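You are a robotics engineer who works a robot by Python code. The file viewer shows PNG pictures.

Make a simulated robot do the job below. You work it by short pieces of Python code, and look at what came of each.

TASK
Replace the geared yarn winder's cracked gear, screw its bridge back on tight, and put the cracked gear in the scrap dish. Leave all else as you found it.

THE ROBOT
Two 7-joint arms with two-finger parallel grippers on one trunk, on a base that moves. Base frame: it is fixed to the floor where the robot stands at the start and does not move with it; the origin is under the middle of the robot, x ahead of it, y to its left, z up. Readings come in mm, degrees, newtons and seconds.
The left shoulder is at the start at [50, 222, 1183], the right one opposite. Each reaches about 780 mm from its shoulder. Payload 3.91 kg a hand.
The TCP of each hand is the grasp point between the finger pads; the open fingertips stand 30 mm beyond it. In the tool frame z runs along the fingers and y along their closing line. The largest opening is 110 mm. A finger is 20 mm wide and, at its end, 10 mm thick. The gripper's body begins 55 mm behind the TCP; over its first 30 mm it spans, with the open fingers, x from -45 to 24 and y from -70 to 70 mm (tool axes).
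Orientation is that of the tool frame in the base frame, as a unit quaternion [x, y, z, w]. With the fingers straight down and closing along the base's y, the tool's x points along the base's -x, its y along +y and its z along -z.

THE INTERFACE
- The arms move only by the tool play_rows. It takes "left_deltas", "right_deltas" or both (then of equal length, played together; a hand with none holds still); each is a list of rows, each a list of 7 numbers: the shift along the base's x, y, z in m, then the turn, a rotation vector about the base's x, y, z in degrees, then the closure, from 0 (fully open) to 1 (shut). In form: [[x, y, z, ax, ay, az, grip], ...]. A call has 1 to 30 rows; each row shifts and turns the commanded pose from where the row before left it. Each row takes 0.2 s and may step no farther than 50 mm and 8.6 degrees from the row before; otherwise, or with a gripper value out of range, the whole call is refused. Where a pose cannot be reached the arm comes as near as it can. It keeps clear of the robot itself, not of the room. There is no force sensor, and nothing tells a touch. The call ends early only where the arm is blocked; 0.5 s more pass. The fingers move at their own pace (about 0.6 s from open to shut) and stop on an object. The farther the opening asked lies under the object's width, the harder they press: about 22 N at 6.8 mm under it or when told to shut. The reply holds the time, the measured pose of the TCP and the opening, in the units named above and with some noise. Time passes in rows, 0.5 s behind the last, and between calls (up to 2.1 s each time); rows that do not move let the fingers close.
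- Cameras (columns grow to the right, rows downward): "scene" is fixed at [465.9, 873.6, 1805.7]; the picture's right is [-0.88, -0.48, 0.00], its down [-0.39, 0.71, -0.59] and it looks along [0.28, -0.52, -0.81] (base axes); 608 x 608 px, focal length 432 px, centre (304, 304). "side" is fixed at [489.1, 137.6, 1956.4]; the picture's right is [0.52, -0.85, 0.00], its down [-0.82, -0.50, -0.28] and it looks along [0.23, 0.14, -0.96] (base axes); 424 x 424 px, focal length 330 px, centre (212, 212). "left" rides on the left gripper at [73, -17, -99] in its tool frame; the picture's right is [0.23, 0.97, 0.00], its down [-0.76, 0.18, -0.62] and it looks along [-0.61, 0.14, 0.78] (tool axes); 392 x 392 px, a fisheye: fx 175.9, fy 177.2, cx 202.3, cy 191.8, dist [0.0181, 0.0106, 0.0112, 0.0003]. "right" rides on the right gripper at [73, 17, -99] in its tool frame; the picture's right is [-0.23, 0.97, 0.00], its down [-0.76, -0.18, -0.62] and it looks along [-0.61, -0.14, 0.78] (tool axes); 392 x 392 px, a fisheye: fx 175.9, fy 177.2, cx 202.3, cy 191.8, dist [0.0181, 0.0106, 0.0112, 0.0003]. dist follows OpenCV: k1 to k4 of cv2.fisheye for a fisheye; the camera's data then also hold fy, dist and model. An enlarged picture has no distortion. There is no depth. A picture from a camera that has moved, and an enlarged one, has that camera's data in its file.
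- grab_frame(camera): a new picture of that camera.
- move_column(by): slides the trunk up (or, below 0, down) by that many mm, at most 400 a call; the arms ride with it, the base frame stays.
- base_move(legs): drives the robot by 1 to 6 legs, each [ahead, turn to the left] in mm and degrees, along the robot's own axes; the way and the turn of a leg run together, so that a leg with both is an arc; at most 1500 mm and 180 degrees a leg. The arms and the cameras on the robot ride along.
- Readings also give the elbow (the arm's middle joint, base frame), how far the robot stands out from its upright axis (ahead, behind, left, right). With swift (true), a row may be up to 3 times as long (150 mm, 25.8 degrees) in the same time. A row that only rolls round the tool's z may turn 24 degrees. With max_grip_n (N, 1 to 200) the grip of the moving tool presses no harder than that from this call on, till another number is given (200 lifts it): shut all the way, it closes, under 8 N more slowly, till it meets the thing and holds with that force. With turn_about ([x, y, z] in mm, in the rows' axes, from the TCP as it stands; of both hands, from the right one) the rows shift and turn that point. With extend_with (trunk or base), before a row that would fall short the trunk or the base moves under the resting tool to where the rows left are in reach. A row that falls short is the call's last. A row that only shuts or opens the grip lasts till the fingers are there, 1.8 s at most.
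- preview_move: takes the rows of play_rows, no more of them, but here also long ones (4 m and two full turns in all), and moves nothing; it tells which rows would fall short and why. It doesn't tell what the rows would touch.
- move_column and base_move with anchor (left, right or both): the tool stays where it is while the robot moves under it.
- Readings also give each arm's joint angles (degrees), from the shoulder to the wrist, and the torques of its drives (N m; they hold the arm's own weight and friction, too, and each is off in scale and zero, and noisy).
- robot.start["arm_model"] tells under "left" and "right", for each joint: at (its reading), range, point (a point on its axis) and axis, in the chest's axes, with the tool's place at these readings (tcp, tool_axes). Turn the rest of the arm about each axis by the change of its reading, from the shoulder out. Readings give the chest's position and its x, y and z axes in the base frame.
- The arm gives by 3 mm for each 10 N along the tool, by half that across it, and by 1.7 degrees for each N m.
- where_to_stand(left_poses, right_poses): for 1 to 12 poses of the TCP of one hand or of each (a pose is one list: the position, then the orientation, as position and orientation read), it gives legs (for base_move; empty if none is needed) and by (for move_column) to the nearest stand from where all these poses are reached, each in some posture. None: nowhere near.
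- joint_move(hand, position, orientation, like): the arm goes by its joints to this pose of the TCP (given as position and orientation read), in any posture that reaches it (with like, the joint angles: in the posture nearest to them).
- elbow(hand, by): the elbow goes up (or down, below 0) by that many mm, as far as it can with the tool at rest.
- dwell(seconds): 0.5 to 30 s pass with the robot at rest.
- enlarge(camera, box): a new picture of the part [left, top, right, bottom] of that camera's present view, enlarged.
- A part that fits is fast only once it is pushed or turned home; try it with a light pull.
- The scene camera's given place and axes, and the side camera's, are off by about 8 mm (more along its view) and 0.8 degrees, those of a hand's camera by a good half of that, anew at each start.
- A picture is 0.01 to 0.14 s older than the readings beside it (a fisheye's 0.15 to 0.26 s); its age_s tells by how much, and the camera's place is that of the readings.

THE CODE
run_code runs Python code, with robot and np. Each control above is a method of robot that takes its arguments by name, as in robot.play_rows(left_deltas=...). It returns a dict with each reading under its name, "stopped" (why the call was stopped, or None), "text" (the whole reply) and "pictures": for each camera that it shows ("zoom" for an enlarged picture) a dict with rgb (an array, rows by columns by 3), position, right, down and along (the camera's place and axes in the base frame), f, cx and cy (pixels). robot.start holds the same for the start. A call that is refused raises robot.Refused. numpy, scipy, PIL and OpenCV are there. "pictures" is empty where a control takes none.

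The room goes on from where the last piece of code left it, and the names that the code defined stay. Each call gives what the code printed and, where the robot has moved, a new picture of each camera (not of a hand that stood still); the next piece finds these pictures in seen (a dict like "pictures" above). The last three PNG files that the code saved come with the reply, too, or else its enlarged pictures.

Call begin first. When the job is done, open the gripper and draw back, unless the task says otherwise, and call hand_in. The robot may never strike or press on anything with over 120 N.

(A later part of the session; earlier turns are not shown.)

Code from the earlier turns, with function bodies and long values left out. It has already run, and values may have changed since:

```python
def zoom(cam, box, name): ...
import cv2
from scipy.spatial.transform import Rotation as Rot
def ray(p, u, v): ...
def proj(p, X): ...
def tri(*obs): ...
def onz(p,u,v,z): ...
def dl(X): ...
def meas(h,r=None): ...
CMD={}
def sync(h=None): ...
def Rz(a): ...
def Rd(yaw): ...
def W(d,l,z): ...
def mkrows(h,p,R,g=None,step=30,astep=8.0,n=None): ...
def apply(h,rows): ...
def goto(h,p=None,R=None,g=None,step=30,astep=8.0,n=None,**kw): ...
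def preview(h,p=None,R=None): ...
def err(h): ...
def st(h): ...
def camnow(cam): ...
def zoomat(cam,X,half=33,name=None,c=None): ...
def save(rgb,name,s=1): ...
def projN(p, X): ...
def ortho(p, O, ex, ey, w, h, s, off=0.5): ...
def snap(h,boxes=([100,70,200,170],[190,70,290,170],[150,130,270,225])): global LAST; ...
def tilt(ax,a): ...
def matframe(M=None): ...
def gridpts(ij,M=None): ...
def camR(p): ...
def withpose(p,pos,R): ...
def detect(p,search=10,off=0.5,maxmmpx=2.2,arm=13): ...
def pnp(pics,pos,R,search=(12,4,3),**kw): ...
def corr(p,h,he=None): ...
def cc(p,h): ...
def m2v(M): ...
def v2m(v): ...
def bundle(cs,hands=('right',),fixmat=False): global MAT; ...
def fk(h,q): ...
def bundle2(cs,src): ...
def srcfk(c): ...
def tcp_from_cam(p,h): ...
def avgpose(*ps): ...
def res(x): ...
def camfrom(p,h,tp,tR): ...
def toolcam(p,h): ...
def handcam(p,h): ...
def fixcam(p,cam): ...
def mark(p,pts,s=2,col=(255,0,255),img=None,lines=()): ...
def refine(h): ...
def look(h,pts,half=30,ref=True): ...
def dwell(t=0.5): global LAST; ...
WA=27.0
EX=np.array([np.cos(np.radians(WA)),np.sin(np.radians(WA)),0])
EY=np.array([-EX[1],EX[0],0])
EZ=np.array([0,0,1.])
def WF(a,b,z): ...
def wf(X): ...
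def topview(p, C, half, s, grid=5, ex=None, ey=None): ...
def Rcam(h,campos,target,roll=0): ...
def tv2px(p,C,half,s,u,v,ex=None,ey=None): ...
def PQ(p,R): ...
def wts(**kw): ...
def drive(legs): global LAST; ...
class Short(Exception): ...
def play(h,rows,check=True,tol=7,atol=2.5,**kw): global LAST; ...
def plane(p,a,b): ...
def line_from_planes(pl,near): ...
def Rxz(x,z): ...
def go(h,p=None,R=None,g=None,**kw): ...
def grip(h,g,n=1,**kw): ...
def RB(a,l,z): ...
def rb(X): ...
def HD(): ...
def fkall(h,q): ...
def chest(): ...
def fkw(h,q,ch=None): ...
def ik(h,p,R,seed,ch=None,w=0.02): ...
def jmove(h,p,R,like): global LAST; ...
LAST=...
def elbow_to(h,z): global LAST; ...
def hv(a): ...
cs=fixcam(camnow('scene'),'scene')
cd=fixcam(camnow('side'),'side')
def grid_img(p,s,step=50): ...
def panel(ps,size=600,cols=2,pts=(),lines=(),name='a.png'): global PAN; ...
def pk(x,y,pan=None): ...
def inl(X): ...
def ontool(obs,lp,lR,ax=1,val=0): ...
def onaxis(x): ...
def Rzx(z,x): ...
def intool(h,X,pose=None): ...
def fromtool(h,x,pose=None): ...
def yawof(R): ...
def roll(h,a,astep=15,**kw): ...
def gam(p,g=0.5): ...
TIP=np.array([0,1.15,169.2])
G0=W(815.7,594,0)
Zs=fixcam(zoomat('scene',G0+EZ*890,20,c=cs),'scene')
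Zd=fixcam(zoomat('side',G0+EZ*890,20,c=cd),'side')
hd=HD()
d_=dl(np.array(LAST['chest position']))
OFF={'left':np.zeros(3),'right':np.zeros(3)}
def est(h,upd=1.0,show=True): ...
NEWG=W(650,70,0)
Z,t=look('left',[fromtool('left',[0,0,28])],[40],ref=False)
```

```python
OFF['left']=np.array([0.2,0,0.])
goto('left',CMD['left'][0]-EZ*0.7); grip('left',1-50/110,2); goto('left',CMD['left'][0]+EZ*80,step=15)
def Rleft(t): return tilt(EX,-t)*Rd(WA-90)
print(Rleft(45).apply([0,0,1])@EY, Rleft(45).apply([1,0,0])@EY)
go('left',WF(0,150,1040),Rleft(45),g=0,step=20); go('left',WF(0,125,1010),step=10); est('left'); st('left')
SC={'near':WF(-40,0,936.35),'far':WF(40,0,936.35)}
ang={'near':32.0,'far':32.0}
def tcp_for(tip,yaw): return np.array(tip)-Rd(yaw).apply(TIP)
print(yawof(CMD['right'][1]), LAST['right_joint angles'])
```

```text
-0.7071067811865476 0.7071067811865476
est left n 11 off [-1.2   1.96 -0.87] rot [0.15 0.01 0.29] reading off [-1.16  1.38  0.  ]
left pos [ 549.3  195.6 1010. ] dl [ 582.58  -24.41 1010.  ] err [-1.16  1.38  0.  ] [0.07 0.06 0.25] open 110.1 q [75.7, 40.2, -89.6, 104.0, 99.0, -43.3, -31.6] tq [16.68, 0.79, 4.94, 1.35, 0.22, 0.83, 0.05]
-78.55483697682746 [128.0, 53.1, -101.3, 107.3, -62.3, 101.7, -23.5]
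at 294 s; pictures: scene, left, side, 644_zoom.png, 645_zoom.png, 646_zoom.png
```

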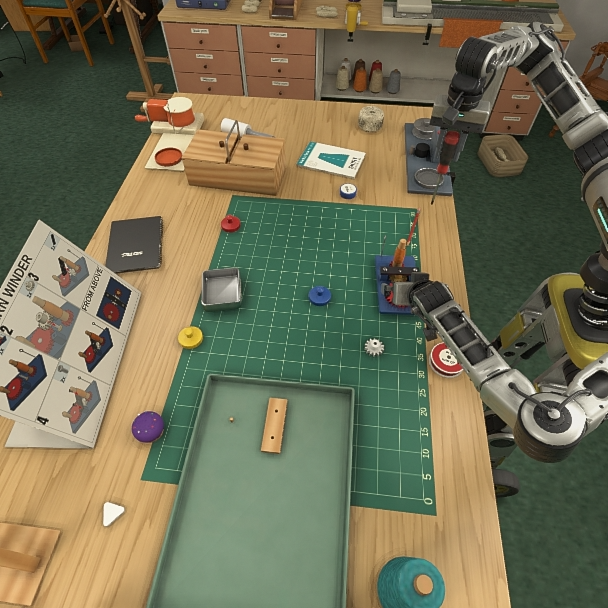

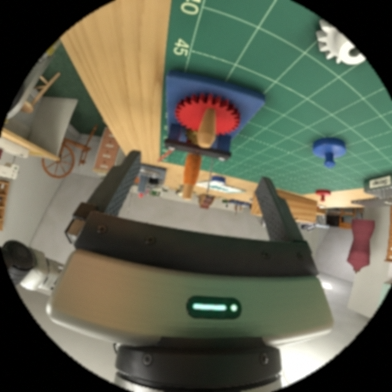

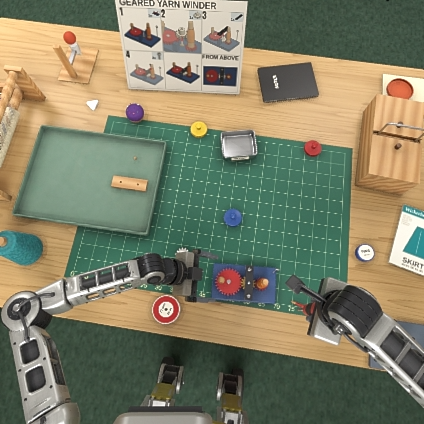

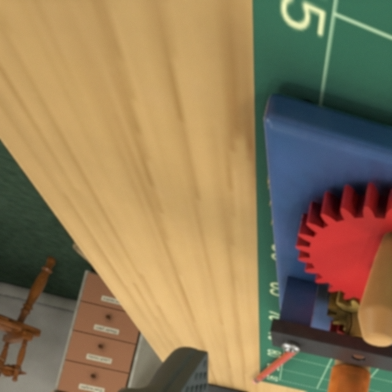

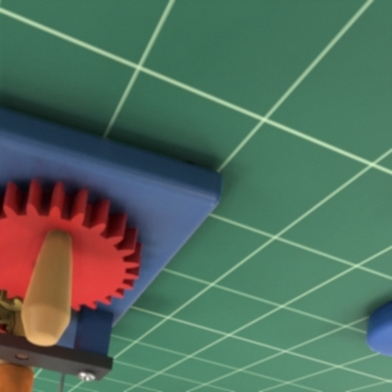

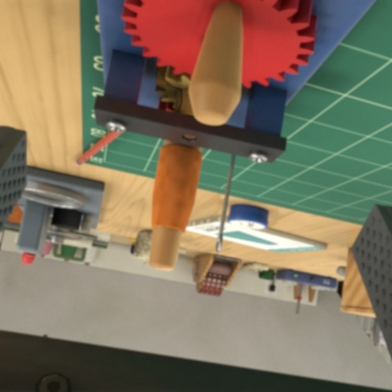

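```python
YAW=yawof(CMD['right'][1])
def tipcmd(): return CMD['right'][0]+CMD['right'][1].apply(TIP)
def rmove(tip=None,yaw=None,step=10,astep=8.4,fast=False,extra=(),**kw):
    # move the driver's tip (commanded) and its unwrapped yaw together
    global YAW
    t0=tipcmd(); tip=t0 if tip is None else np.array(tip,float); yaw=YAW if yaw is None else yaw
    g=CMD['right'][2]; rows=[]; p,R=CMD['right'][0],CMD['right'][1]
    n=int(max(1,np.ceil(np.linalg.norm(tip-t0)/step-1e-6),np.ceil(abs(yaw-YAW)/astep-1e-6)))
    for k in range(1,n+1):
        y=YAW+(yaw-YAW)*k/n; Rn=Rd(y); pn=t0+(tip-t0)*k/n-Rn.apply(TIP)
        rows.append(list(map(float,[*((pn-p)/1000),*(Rn*R.inv()).as_rotvec(degrees=True),g]))); p,R=pn,Rn
    rows+= [[0,0,0,0,0,0,g]]*len(extra)
    try: play('right',rows,**kw)
    finally:
        y=yawof(CMD['right'][1]); YAW=y+360*round((yaw-y)/360) if abs(((y-yaw+180)%360)-180)<1 else y+360*round(((YAW+yaw)/2-y)/360)
rmove(WF(-60,-20,1050),-150,step=15); rmove(WF(-40,0,1020),-240,step=15); st('right')
rmove(SC['near']+EZ*20,step=15); est('right')
rmove(SC['near']+EZ*6-OFF['right'],step=4); est('right'); st('right')
def sideview(p,C,half=15,s=14,grid=5):
    los=C-p['position']; los[2]=0; los/=np.linalg.norm(los)
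    return topview(p,C,half,s,grid,ex=np.cross(los,EZ),ey=-EZ)
LP=refine('left')
def views(C,name='a.png',half=15,s=14,rref=True):
    c=camfrom(camnow('left'),'left',*LP[:2]); zl=camfrom(zoomat('left',C,14,c=c),'left',*LP[:2])
    zs=fixcam(zoomat('scene',C,14,c=cs),'scene')
    zr,t=look('right',[C],[14],ref=rref)
    ims=[sideview(zl,C,half,s),sideview(zs,C,half,s),topview(zr[0],C,half,s)]
    if name: save(np.hstack(ims),name)
    return zl,zs,zr[0],t,ims
v=views(SC['near'])
```

```text
right pos [ 572.9   65.7 1189.1] dl [ 555.8 -153.7 1189.1] err [ 0.14  0.44 -0.1 ] [-0.04  0.16 -0.26] open 29.1 q [139.2, 26.6, -125.3, 102.5, -48.6, 75.8, 139.7] tq [10.7, -0.7, 4.76, -2.4, 0.13, 0.02, 0.17]
est right n 14 off [0.   0.71 0.56] rot [-0.02  0.3   0.02] reading off [-0.26  1.44  0.85]
est right n 13 off [ 0.15 -0.08 -0.24] rot [0.02 0.34 0.03] reading off [ 0.04 -1.24  0.41]
right pos [ 572.8   63.3 1111.4] dl [ 554.8  -155.88 1111.4 ] err [ 0.04 -1.24  0.41] [ 0.02  0.26 -0.  ] open 29.1 q [133.1, 25.1, -131.0, 108.1, -55.3, 64.0, 143.3] tq [11.11, -0.29, 5.14, -2.05, 0.1, 0.13, 0.18]
at 303 s; pictures: scene, right, side, a.png
```

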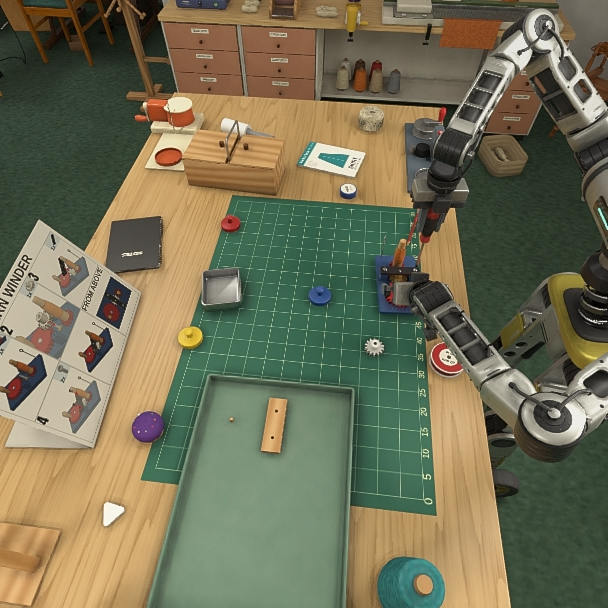

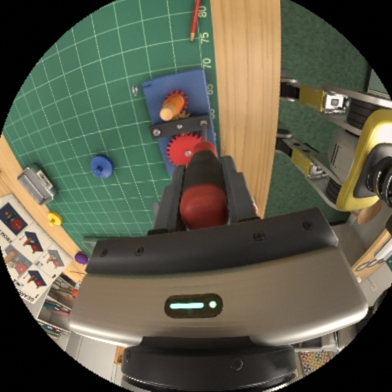

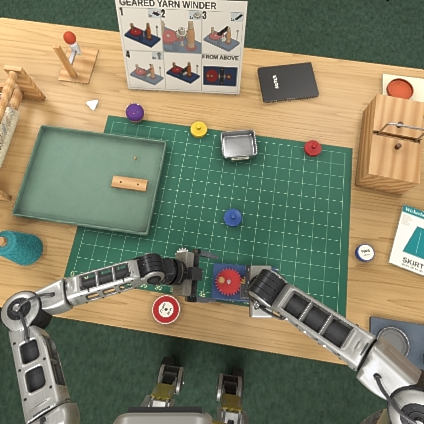

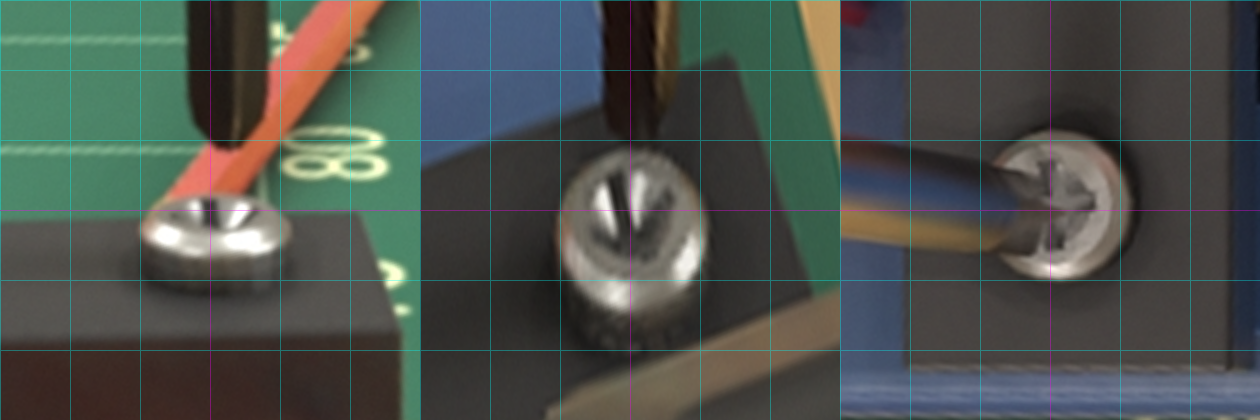

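```python
TOFF=-0.8*EX+np.array([0,0,-0.7])
def lview(C,half=12,s=16,grid=2):
    c=camfrom(camnow('left'),'left',*LP[:2]); zl=camfrom(zoomat('left',C,12,c=c),'left',*LP[:2])
    return sideview(zl,C,half,s,grid)
ims=[]
for dz in (2,-1,-3,-4.5,-6):
    rmove(SC['near']+EZ*dz-TOFF,step=1.5); dwell(); ims.append(lview(SC['near']))
    print(dz,err('right'),LAST['right_joint torques'])
ims.append(np.zeros_like(ims[0]))
save(np.vstack([np.hstack(ims[:3]),np.hstack(ims[3:])]),'a.png')
```

```text
2 (array([-0.97,  1.58, -0.05]), array([ 0.02,  0.26, -0.  ])) [11.34, -0.08, 5.26, -2.09, 0.08, 0.1, 0.15]
-1 (array([0.53, 1.08, 1.25]), array([ 0.02,  0.26, -0.  ])) [11.14, -0.35, 5.12, -1.82, 0.08, 0.12, 0.17]
-3 (array([-0.17,  0.68,  0.25]), array([-0.03,  0.41, -0.  ])) [10.84, -0.13, 4.7, -1.84, 0.0, -0.03, 0.19]
-4.5 (array([-0.27,  0.38,  1.45]), array([ 0.07,  0.36, -0.  ])) [10.17, -0.2, 4.39, -1.92, -0.09, 0.2, 0.19]
-6 (array([-0.47,  0.68,  2.95]), array([ 0.02,  0.26, -0.  ])) [9.46, -0.71, 3.79, -1.32, -0.11, 0.06, 0.2]
at 308 s; pictures: scene, right, side, a.png
```

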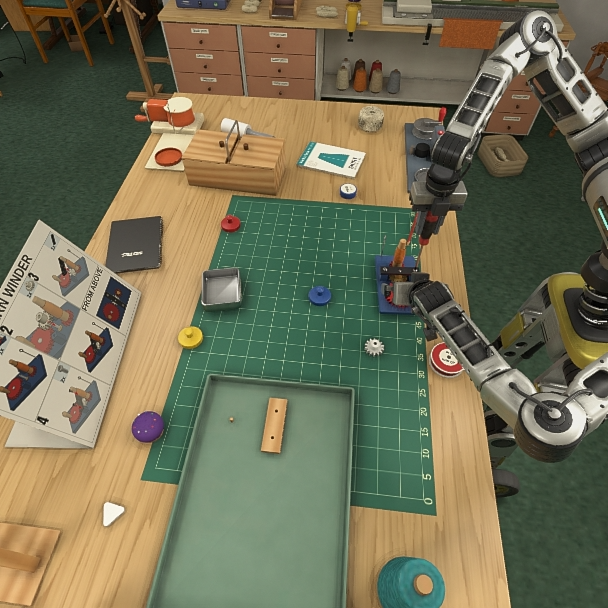

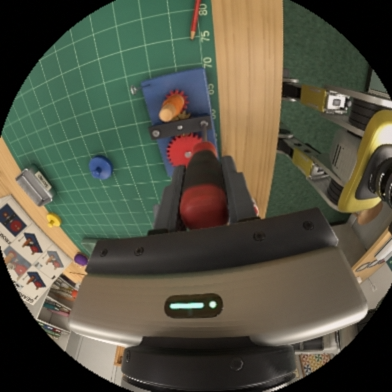

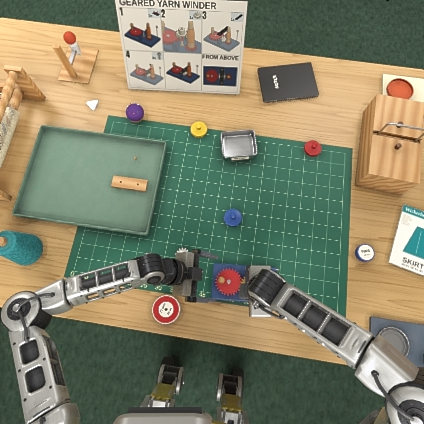

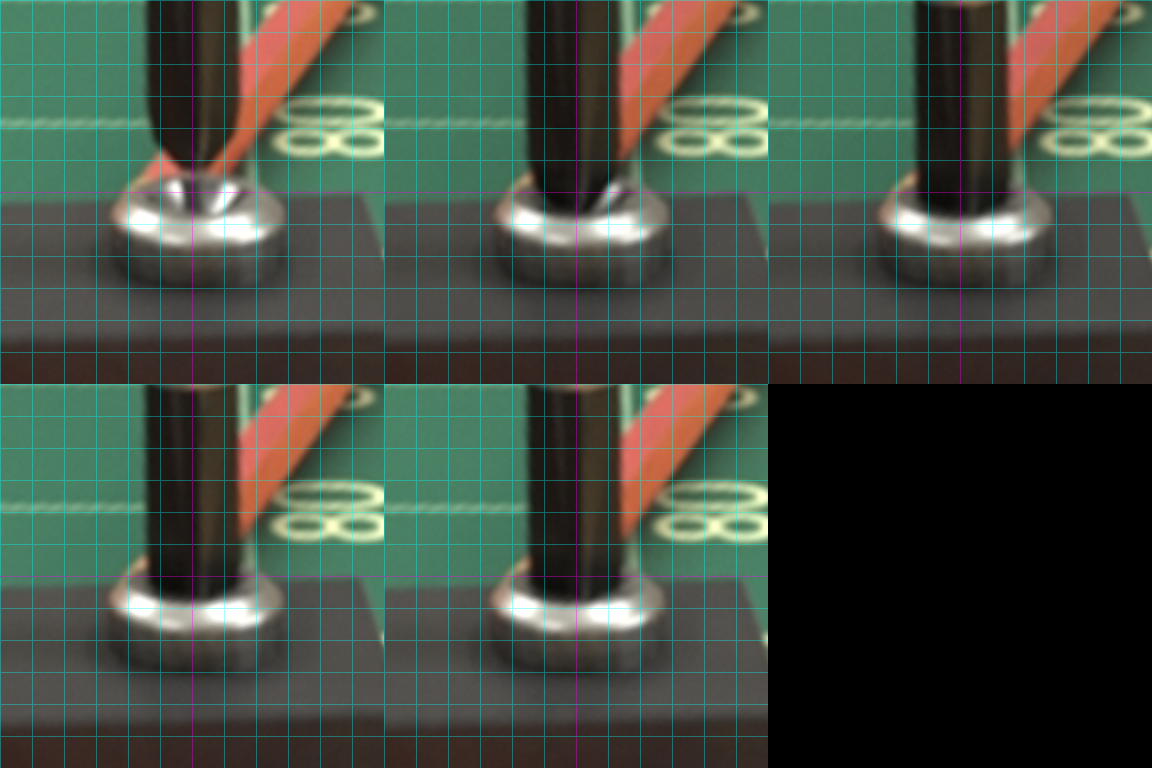

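```python
rmove(SC['near']+EZ*-7-TOFF,step=1.5)
ims=[]
for k in range(6):
    rmove(None,YAW+[4,4,6,8,10,13][k]); dwell(); ims.append(lview(SC['near']+EZ*3,14,14))
    print(YAW,err('right'),LAST['right_joint torques'],LAST['right_opening'])
save(np.vstack([np.hstack(ims[:3]),np.hstack(ims[3:])]),'a.png')
```

```text
-235.9999999999999 (array([-0.53,  0.21,  5.15]), array([ 0.21,  0.15, -0.31])) [7.83, -1.36, 3.04, -0.53, -0.25, -0.27, 0.15] 29.1
-231.99999999999986 (array([-0.98,  0.05,  4.55]), array([-0.11,  0.31, -0.21])) [8.51, -1.05, 3.96, -1.14, -0.15, -0.19, 0.19] 29.1
-225.99999999999983 (array([-1.3 ,  0.06,  4.45]), array([-0.06,  0.15, -0.26])) [8.07, -0.91, 3.37, -0.79, -0.31, -0.13, 0.21] 29.1
-217.99999999999983 (array([-0.58,  0.05,  5.35]), array([ 0.15,  0.07, -0.28])) [8.07, -0.76, 3.14, -0.98, -0.38, -0.02, 0.15] 29.1
-207.99999999999983 (array([-0.12, -0.06,  4.75]), array([-0.22,  0.06, -0.13])) [9.0, -1.27, 4.22, -0.82, -0.17, -0.19, 0.16] 29.1
-194.9999999999998 (array([-0.17, -0.36,  4.85]), array([-0.11,  0.01,  0.05])) [8.45, -0.86, 3.29, -0.24, -0.16, 0.03, 0.2] 29.1
at 315 s; pictures: scene, right, side, a.png
```

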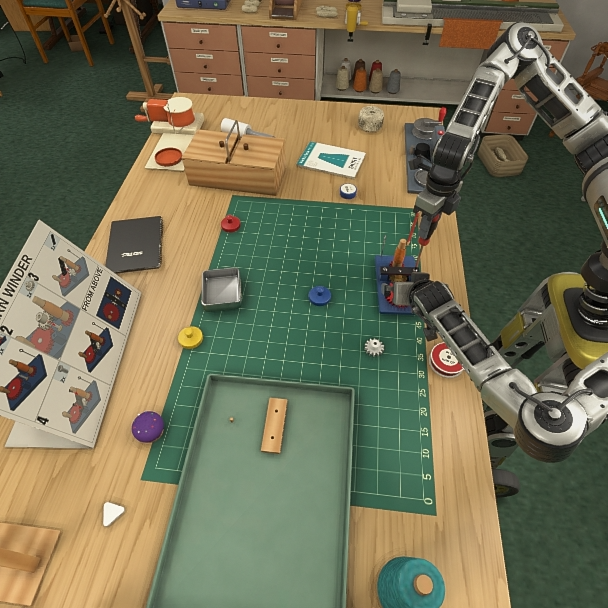

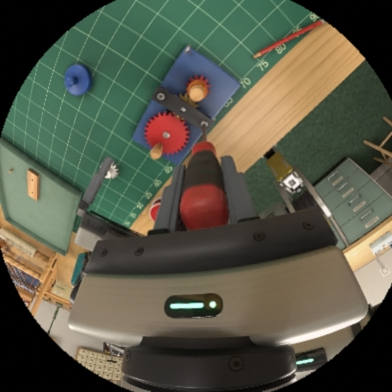

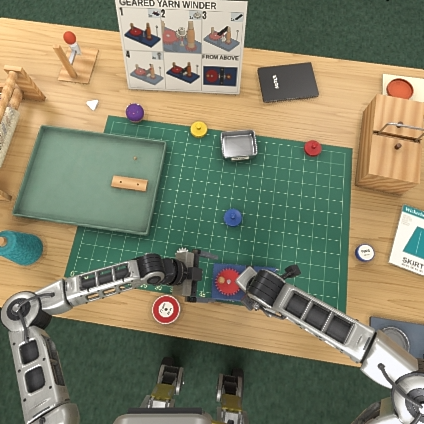

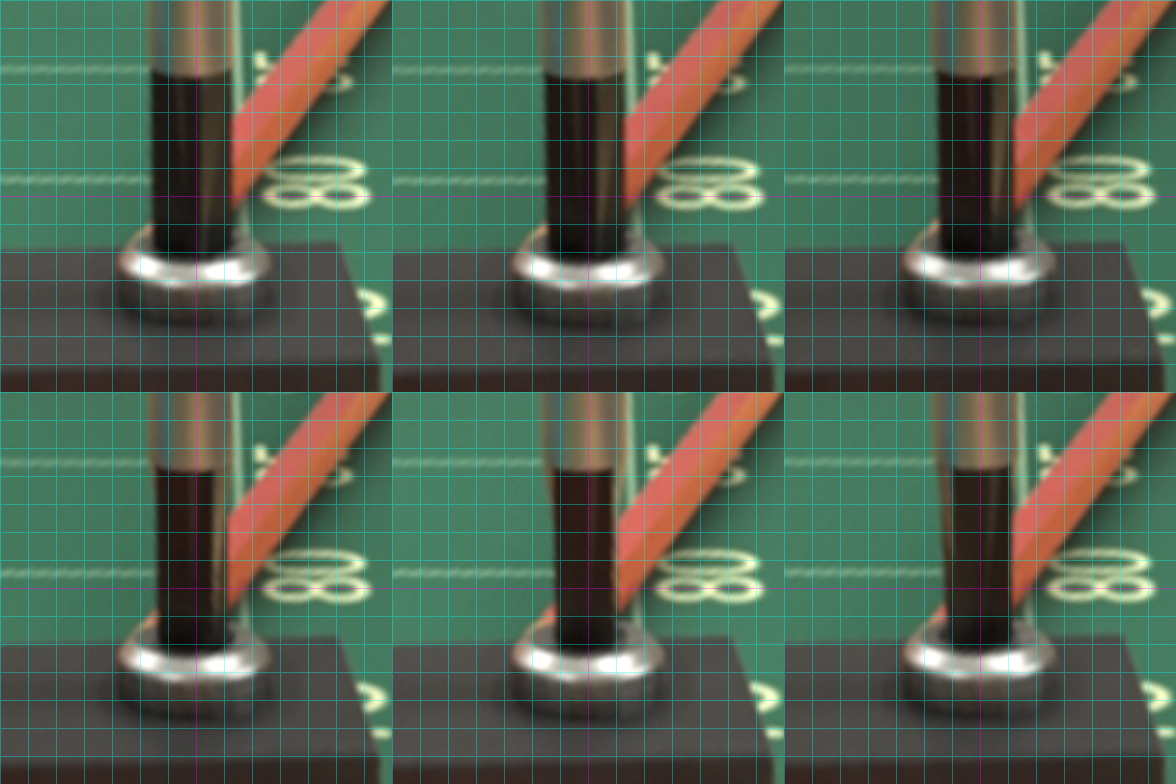

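```python
rmove(SC['near']+EZ*8-TOFF,step=3); rmove(SC['near']+EZ*22-TOFF,step=7); dwell()
v=views(SC['near'],half=10,s=21)
```

```text
at 318 s; pictures: scene, right, side, a.png
```

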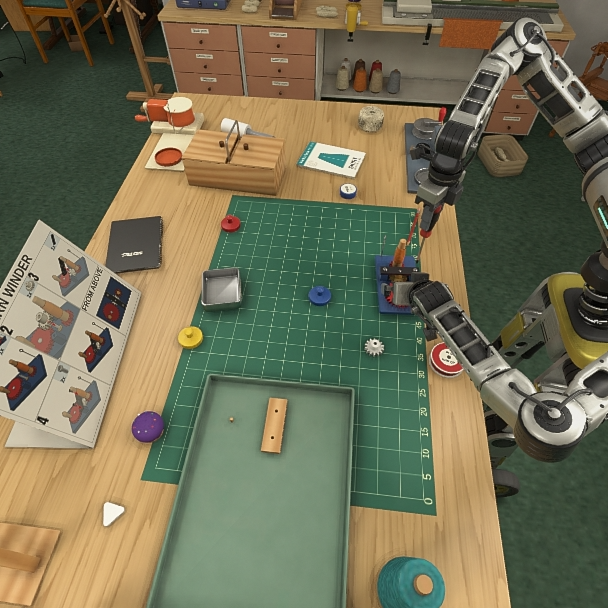

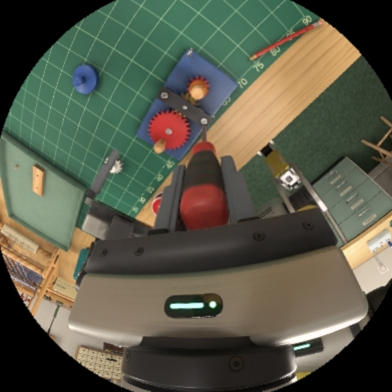

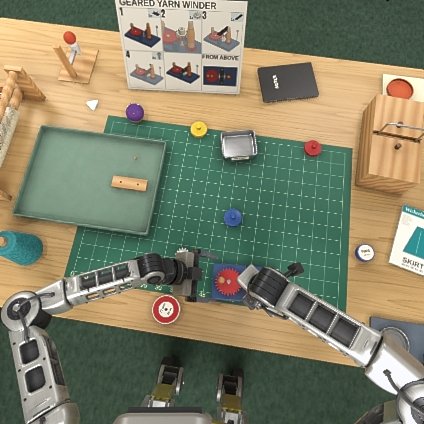

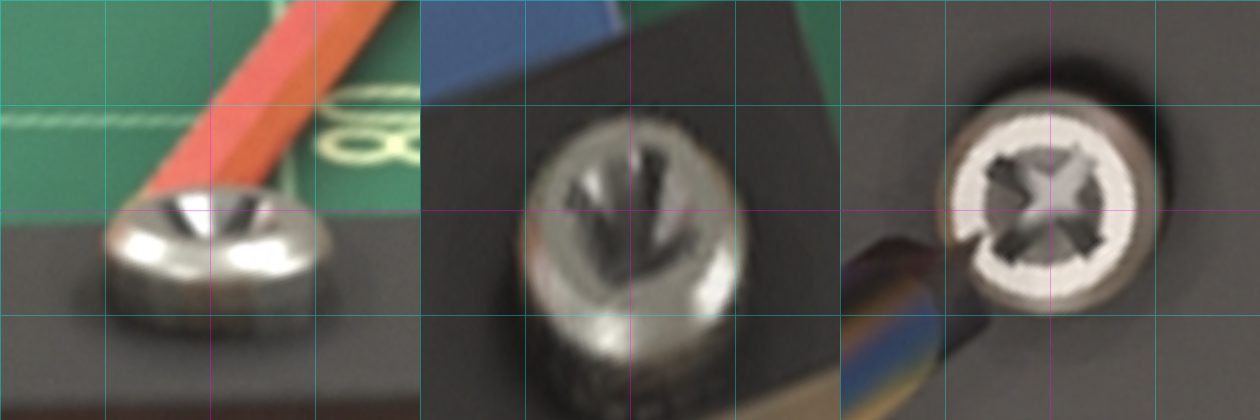

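```python
def hview(C,half=14,s=14,grid=2): return lview(C,half,s,grid)
REFIMG={}
def headrise(n):
    # match the screw head in the left camera against its picture when it was home
    im=lview(SC[n]+EZ*6,16,12,0)
    tpl,z0=REFIMG[n]; r=cv2.matchTemplate(im,tpl,cv2.TM_CCOEFF_NORMED); _,m,_,loc=cv2.minMaxLoc(r)
    return (z0[1]-loc[1])/12,(loc[0]-z0[0])/12,m,im
for n in SC:
    im=lview(SC[n]+EZ*6,16,12,0); y0=int((16+6-0.6)*12); x0=int((16-5)*12)
    REFIMG[n]=(im[y0:y0+int(4.3*12),x0:x0+int(10.6*12)].copy(),(x0,y0))
H={'near':0.0,'far':0.0}; TURN={'near':45.0,'far':0.0}
def stroke(n,y0,y1,pitch=0.0,pre=6.5,lift=8):
    global YAW
    top=SC[n]+EZ*H[n]-TOFF
    if abs(YAW-y0)>0.01: rmove(top+EZ*lift,y0)
    rmove(top+EZ*2,step=6); rmove(top-EZ*pre,step=2)
    e0=err('right')[0][2]; q0=LAST['right_joint torques']
    dz=pitch*(y1-y0)/360
    rmove(top-EZ*(pre-dz),y1,tol=9); dwell()
    e1=err('right')[0][2]; q1=LAST['right_joint torques']; im=lview(SC[n]+EZ*6,16,12,2)
    TURN[n]+=y1-y0
    rmove(top+EZ*(dz+1),step=3); rmove(top+EZ*(dz+lift),step=4); dwell()
    h,dx,m,im2=headrise(n)
    print(n,'turn',round(TURN[n]),'rise',round(h,2),'dx',round(dx,2),'match',round(m,2),'| ez',round(e0,1),round(e1,1),'t1',q0[0],q1[0],'t7',q1[6],'q7',LAST['right_joint angles'][6])
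    return h,m,im,im2
o1=stroke('near',-195,30); H['near']=o1[0]
o2=stroke('near',-240,30,pitch=o1[0]/0.625); H['near']=o2[0]
save(np.hstack([o1[2],o1[3],o2[2],o2[3]]),'a.png')
```

```text
near turn 270 rise 0.67 dx -0.42 match 0.78 | ez 5.2 5.8 t1 8.68 8.83 t7 0.18 q7 -115.8
near turn 540 rise 1.42 dx -0.33 match 0.78 | ez 4.9 3.3 t1 7.68 8.74 t7 0.24 q7 -116.2
at 348 s; pictures: scene, right, side, a.png
```

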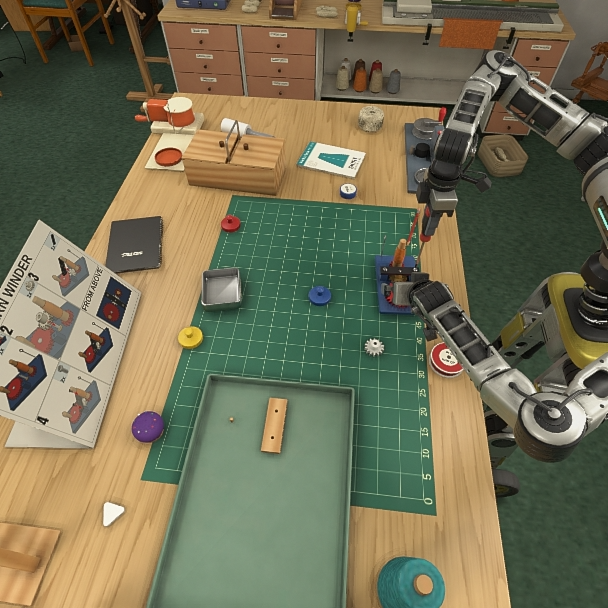

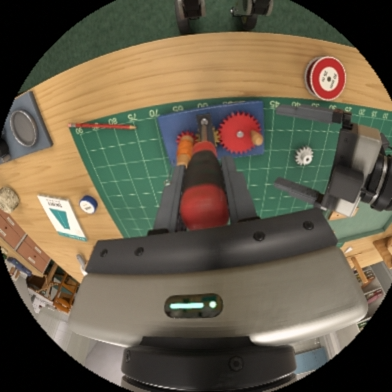

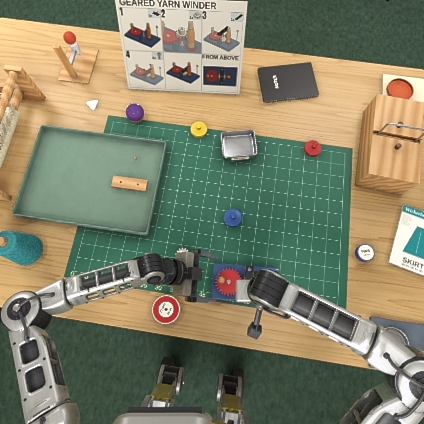

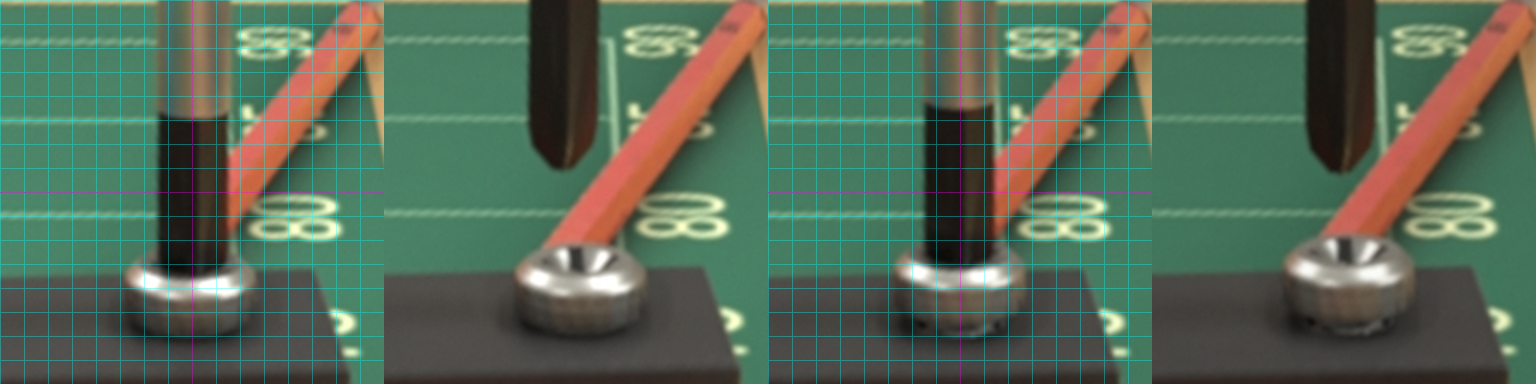

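```python
def unscrew(n,maxn):
    outs=[]
    for k in range(maxn):
        o=stroke(n,-240,30,pitch=1.0,pre=6.0); outs.append(o)
        d=o[0]-H[n]
        if o[1]<0.55 or d<0.45 or d>1.1: print('stop: change',round(d,2)); break
        H[n]=o[0]
    outs=outs[-4:]
    save(np.vstack([np.hstack([o[2] for o in outs]),np.hstack([o[3] for o in outs])]),'a.png')
unscrew('near',4)
```

```text
near turn 810 rise 2.17 dx -0.25 match 0.79 | ez 3.9 3.8 t1 7.49 8.99 t7 0.23 q7 -116.1
near turn 1080 rise 2.83 dx -0.25 match 0.78 | ez 3.4 3.2 t1 6.66 8.22 t7 0.14 q7 -116.1
near turn 1350 rise 3.67 dx -0.25 match 0.78 | ez 4.0 3.8 t1 7.65 7.18 t7 0.18 q7 -115.8
near turn 1620 rise 3.83 dx -0.5 match 0.71 | ez 5.0 2.8 t1 6.09 6.56 t7 0.24 q7 -116.3
stop: change 0.17
at 424 s; pictures: scene, side, a.png
```

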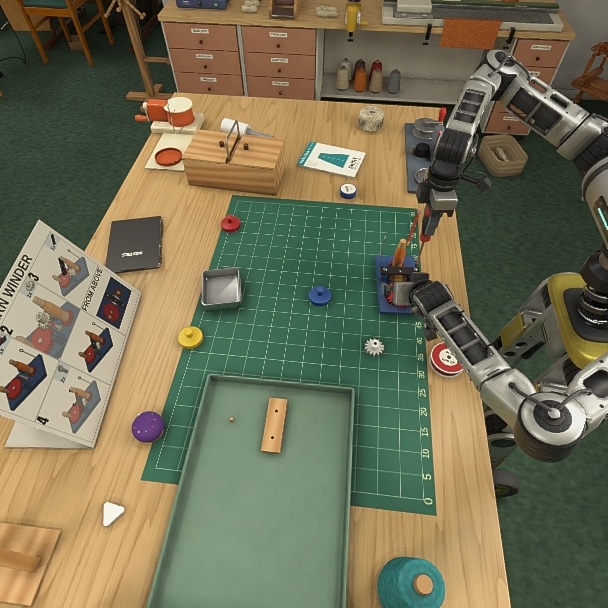

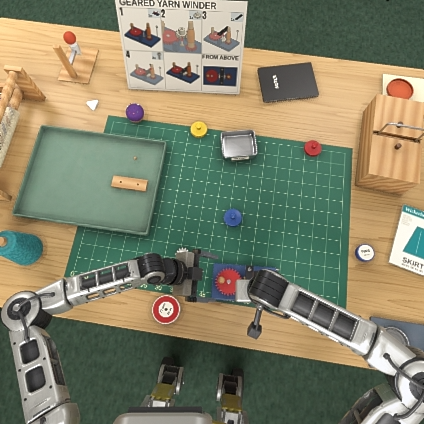

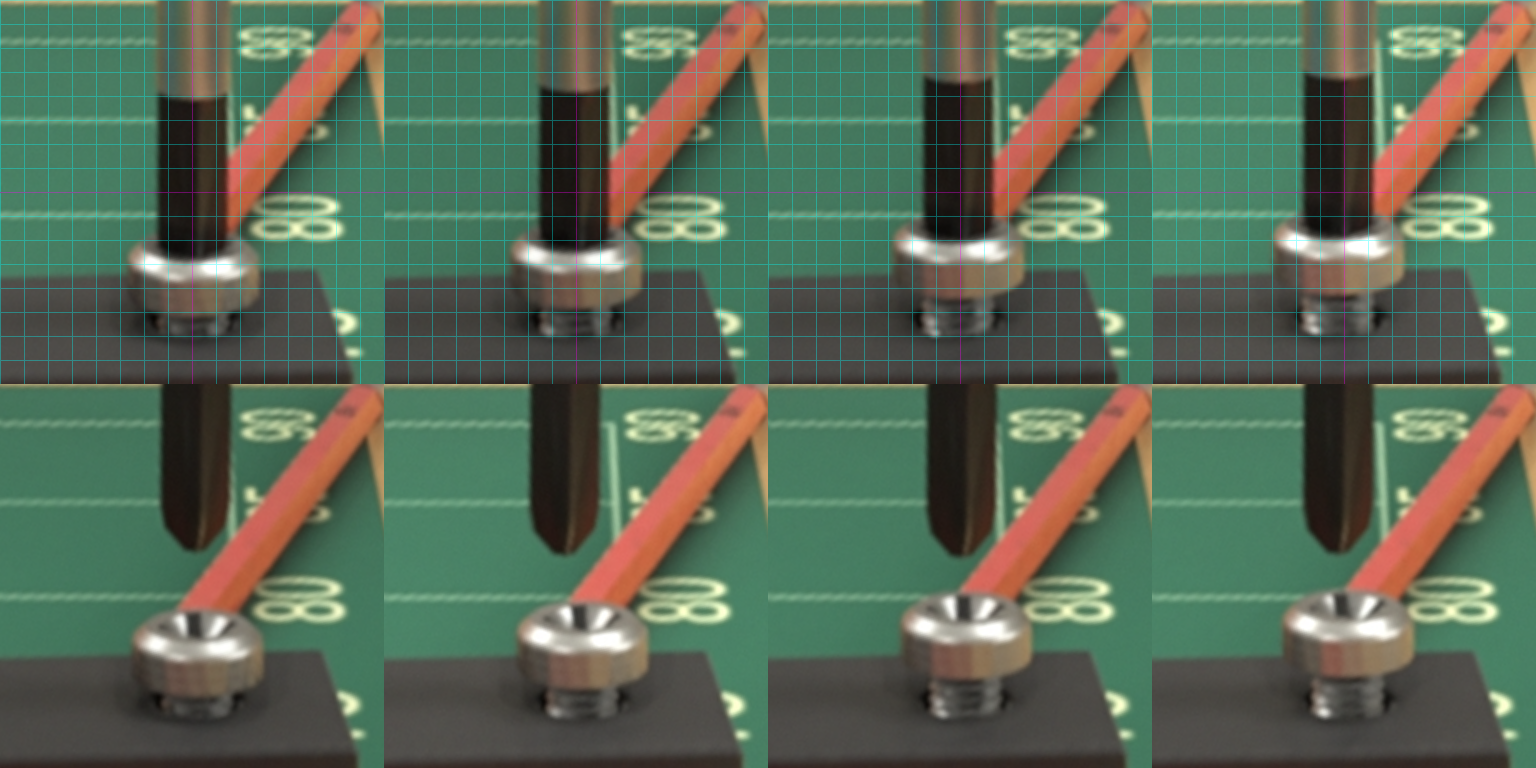

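```python
st('right'); est('right',0)
print(robot.preview_move(right_deltas=[[0,0,0.00002,0,0,0,1.0]]*3))
c=toolcam(camnow('right'),'right'); za=toolcam(zoomat('right',[0,0,20],55,c=c),'right')
save(mark(za,[],600/392,lines=[[[0,0,-36],[0,0,170]]]),'a.png')
```

```text
right pos [ 573.6   65.6 1114.4] dl [ 556.41 -154.05 1114.4 ] err [ 0.55  1.55 -4.27] [ 0.   0.  -0.2] open 29.1 q [109.9, 35.2, -101.2, 107.9, -74.5, 85.7, -116.3] tq [10.91, -0.62, 6.3, -0.59, 0.09, 0.1, 0.13]
est right n 12 off [ 0.23  0.81 -3.87] rot [-0.07  0.05 -0.18] reading off [ 0.45  1.45 -4.17]
{'stopped': None, 'text': 'every row is in reach', 'every row is in reach': '', 'pictures': {}}
at 425 s; pictures: scene, side, a.png
```

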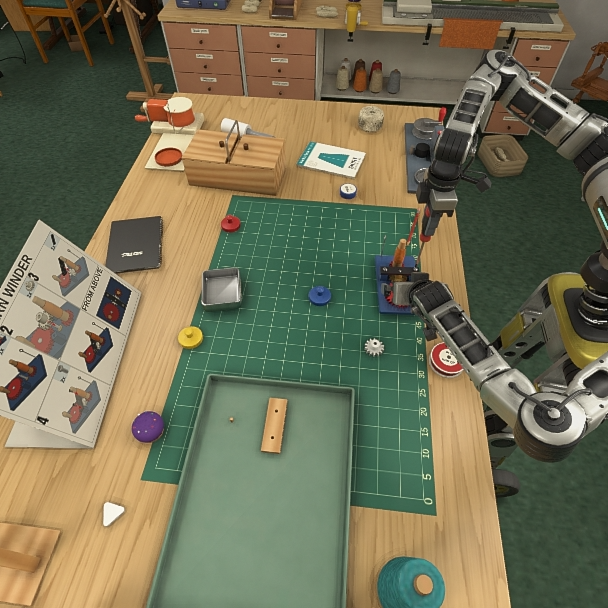

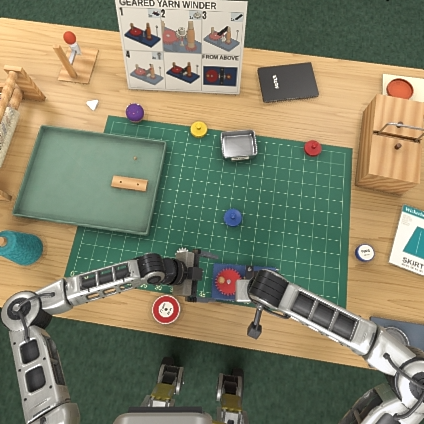

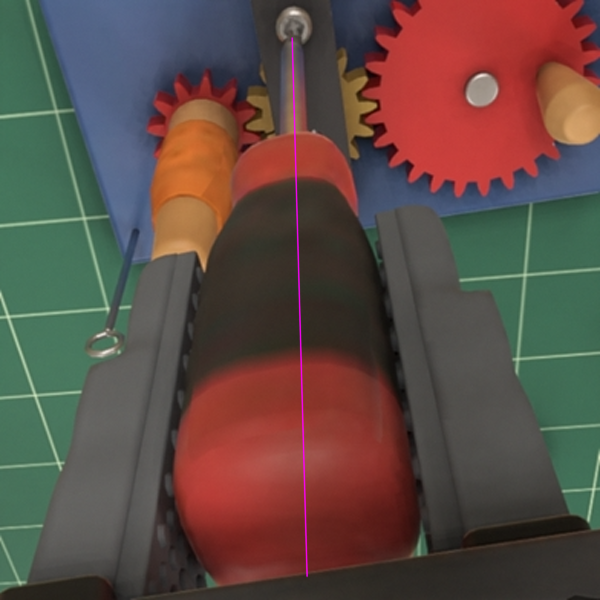

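```python
_play=play
def quant(rows):
    a=np.array(rows,float); cum=np.cumsum(a[:,:6],0)
    cum[:,:3]=np.round(cum[:,:3],4); cum[:,3:]=np.round(cum[:,3:],1)
    a[:,:6]=np.diff(np.vstack([np.zeros(6),cum]),axis=0)
    return [[round(float(x),4) for x in w[:3]]+[round(float(x),1) for x in w[3:6]]+[round(float(w[6]),3)] for w in a]
def play(h,rows,**kw): return _play(h,quant(rows),**kw)
CMD['right'][0]=CMD['right'][0]+np.array([0.1,0.6,-3.8])
TIP=np.array([0,0.3,169.2]); TOFF=np.array([0,0,-0.7])
H['near']=3.83
rmove(SC['near']+EZ*(H['near']+6)-TOFF); dwell(); v1=views(SC['near']+EZ*H['near'],name=None)
rmove(None,-150); dwell(); v2=views(SC['near']+EZ*H['near'],name=None)
rmove(None,-240); dwell(); v3=views(SC['near']+EZ*H['near'],name=None)
save(np.vstack([np.hstack(v[4]) for v in (v1,v2,v3)]),'a.png'); st('right')
```

```text
right pos [ 571.3   63.9 1115.7] dl [ 553.64 -154.77 1115.7 ] err [-0.75 -0.95 -0.37] [ 0.16  0.04 -0.  ] open 29.1 q [133.2, 25.7, -130.2, 108.3, -55.7, 64.8, 143.6] tq [10.36, 0.0, 5.16, -2.07, -0.03, 0.05, 0.14]
at 435 s; pictures: scene, right, side, a.png
```

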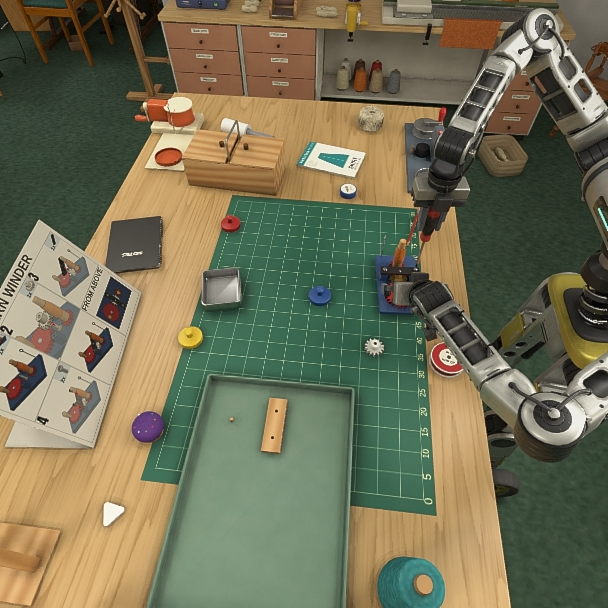

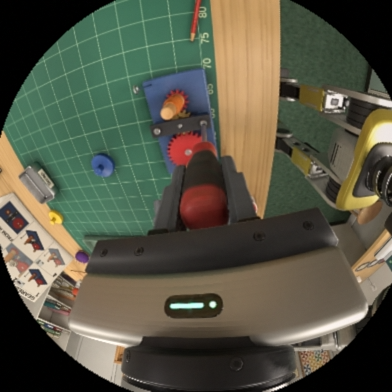

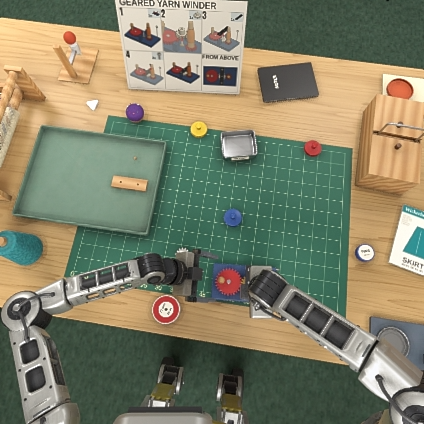

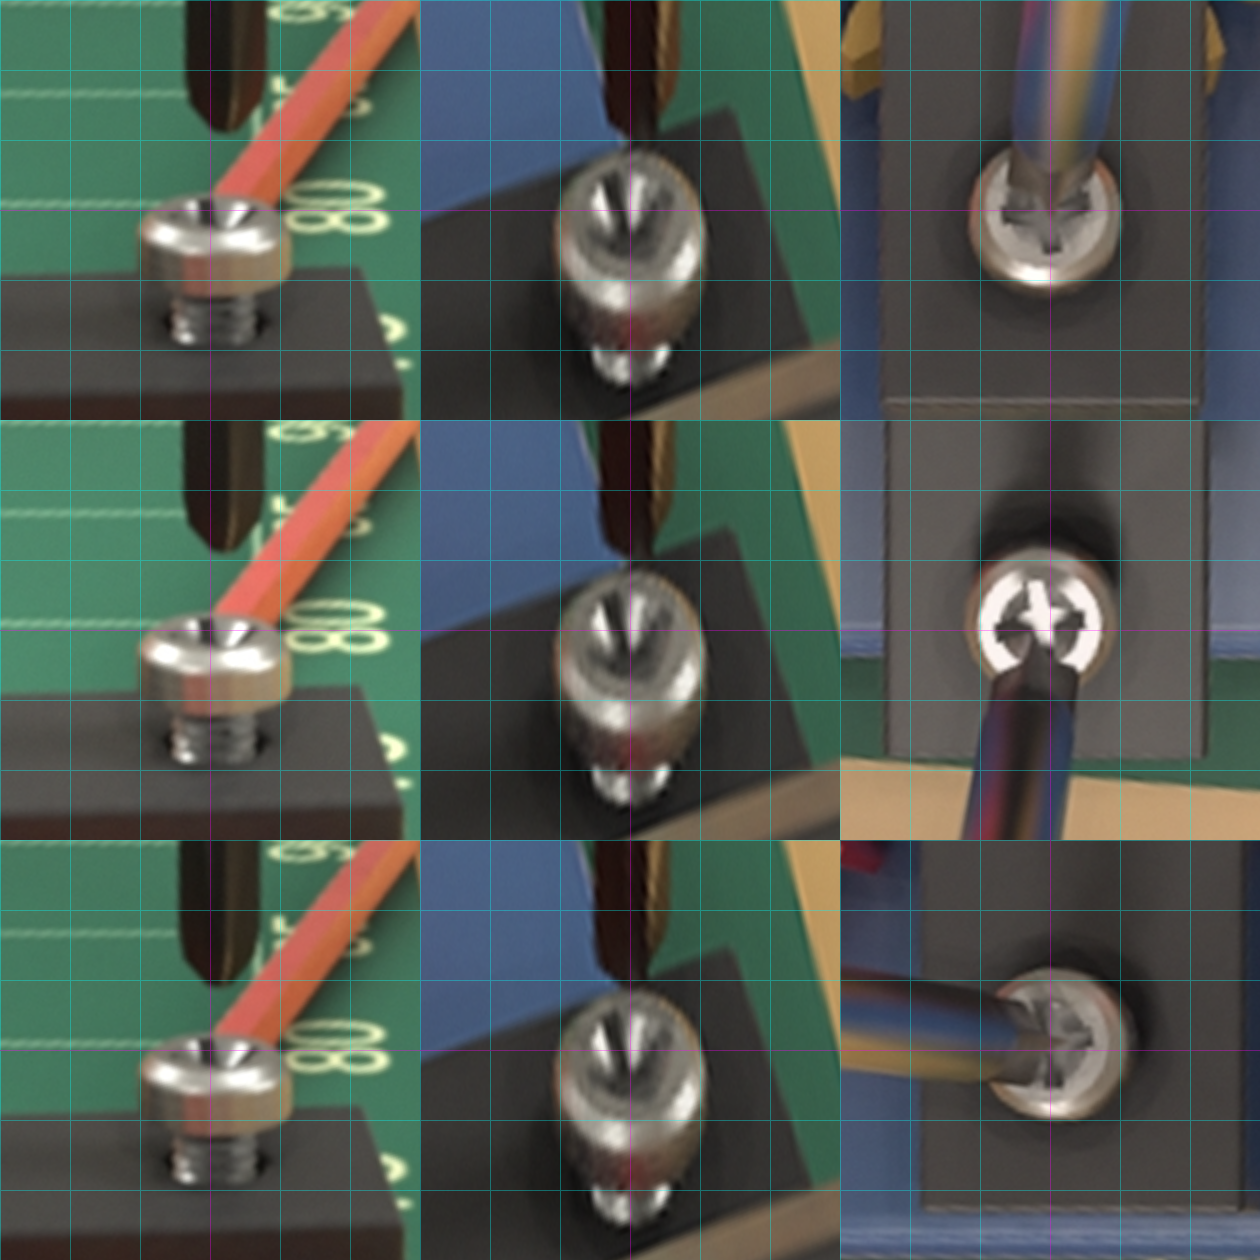

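```python
TOFF=-0.5*EX+np.array([0,0,-1.0])
o=stroke('near',-240,30,pitch=0.0,pre=5.0)
save(np.hstack([o[2],o[3]]),'a.png'); st('right')
```

```text
near turn 1890 rise 4.08 dx -0.33 match 0.76 | ez 2.5 1.8 t1 8.57 10.04 t7 0.17 q7 -116.4
right pos [ 573.3   65.3 1117. ] dl [ 556.02 -154.22 1117.  ] err [ 0.95  0.65 -1.37] [ 0.22  0.06 -0.2 ] open 29.1 q [109.5, 35.6, -99.8, 107.8, -74.4, 86.8, -116.4] tq [11.31, -0.53, 6.41, -0.37, 0.09, 0.05, 0.18]
at 446 s; pictures: scene, right, side, a.png
```

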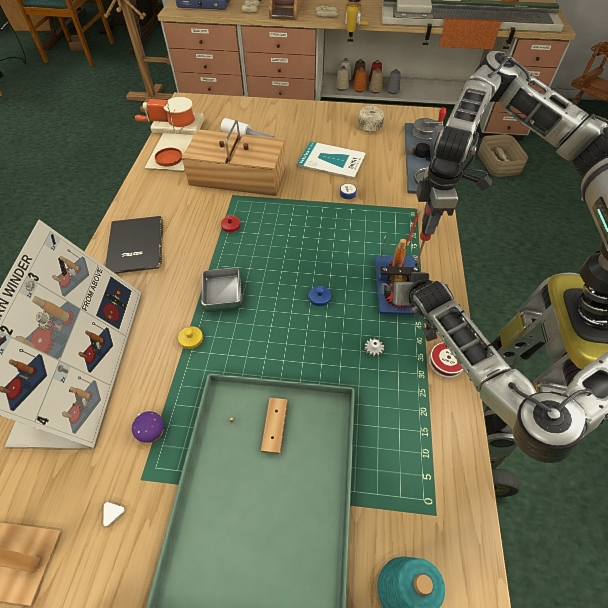

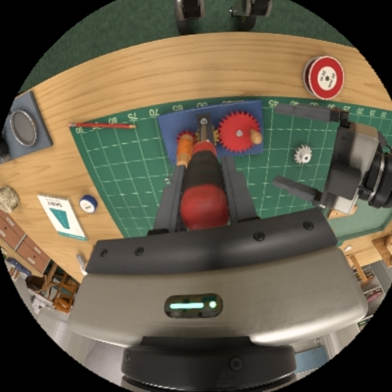

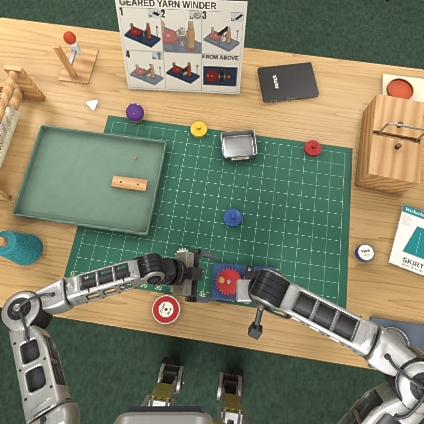

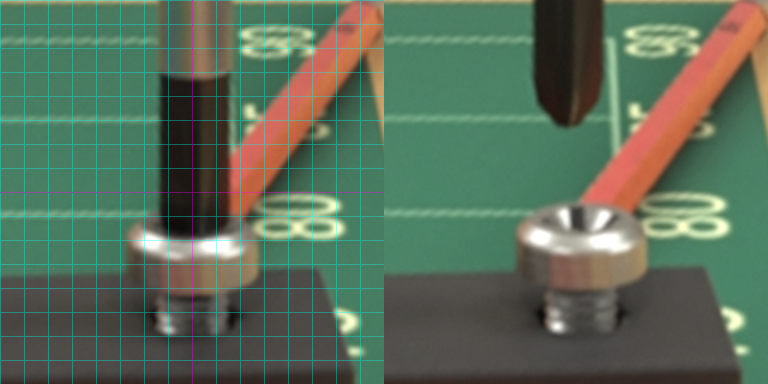

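```python
H['near']=4.08
rmove(SC['near']+EZ*25-TOFF); rmove(SC['far']+EZ*20-TOFF,-150,step=10); rmove(SC['far']+EZ*6-TOFF,step=4); dwell(); v1=views(SC['far'],name=None)
rmove(None,-240); dwell(); v2=views(SC['far'],name=None); st('right')
save(np.vstack([np.hstack(v[4]) for v in (v1,v2)]),'a.png')
```

```text
right pos [ 643.5  101.  1112.4] dl [ 634.48 -147.41 1112.4 ] err [-0.25 -0.35 -0.17] [ 0.04 -0.16 -0.16] open 29.1 q [122.7, 20.6, -126.0, 86.7, -56.5, 71.8, 133.8] tq [12.75, -0.42, 5.16, -2.03, 0.04, 0.11, 0.16]
at 457 s; pictures: scene, right, side, a.png
```

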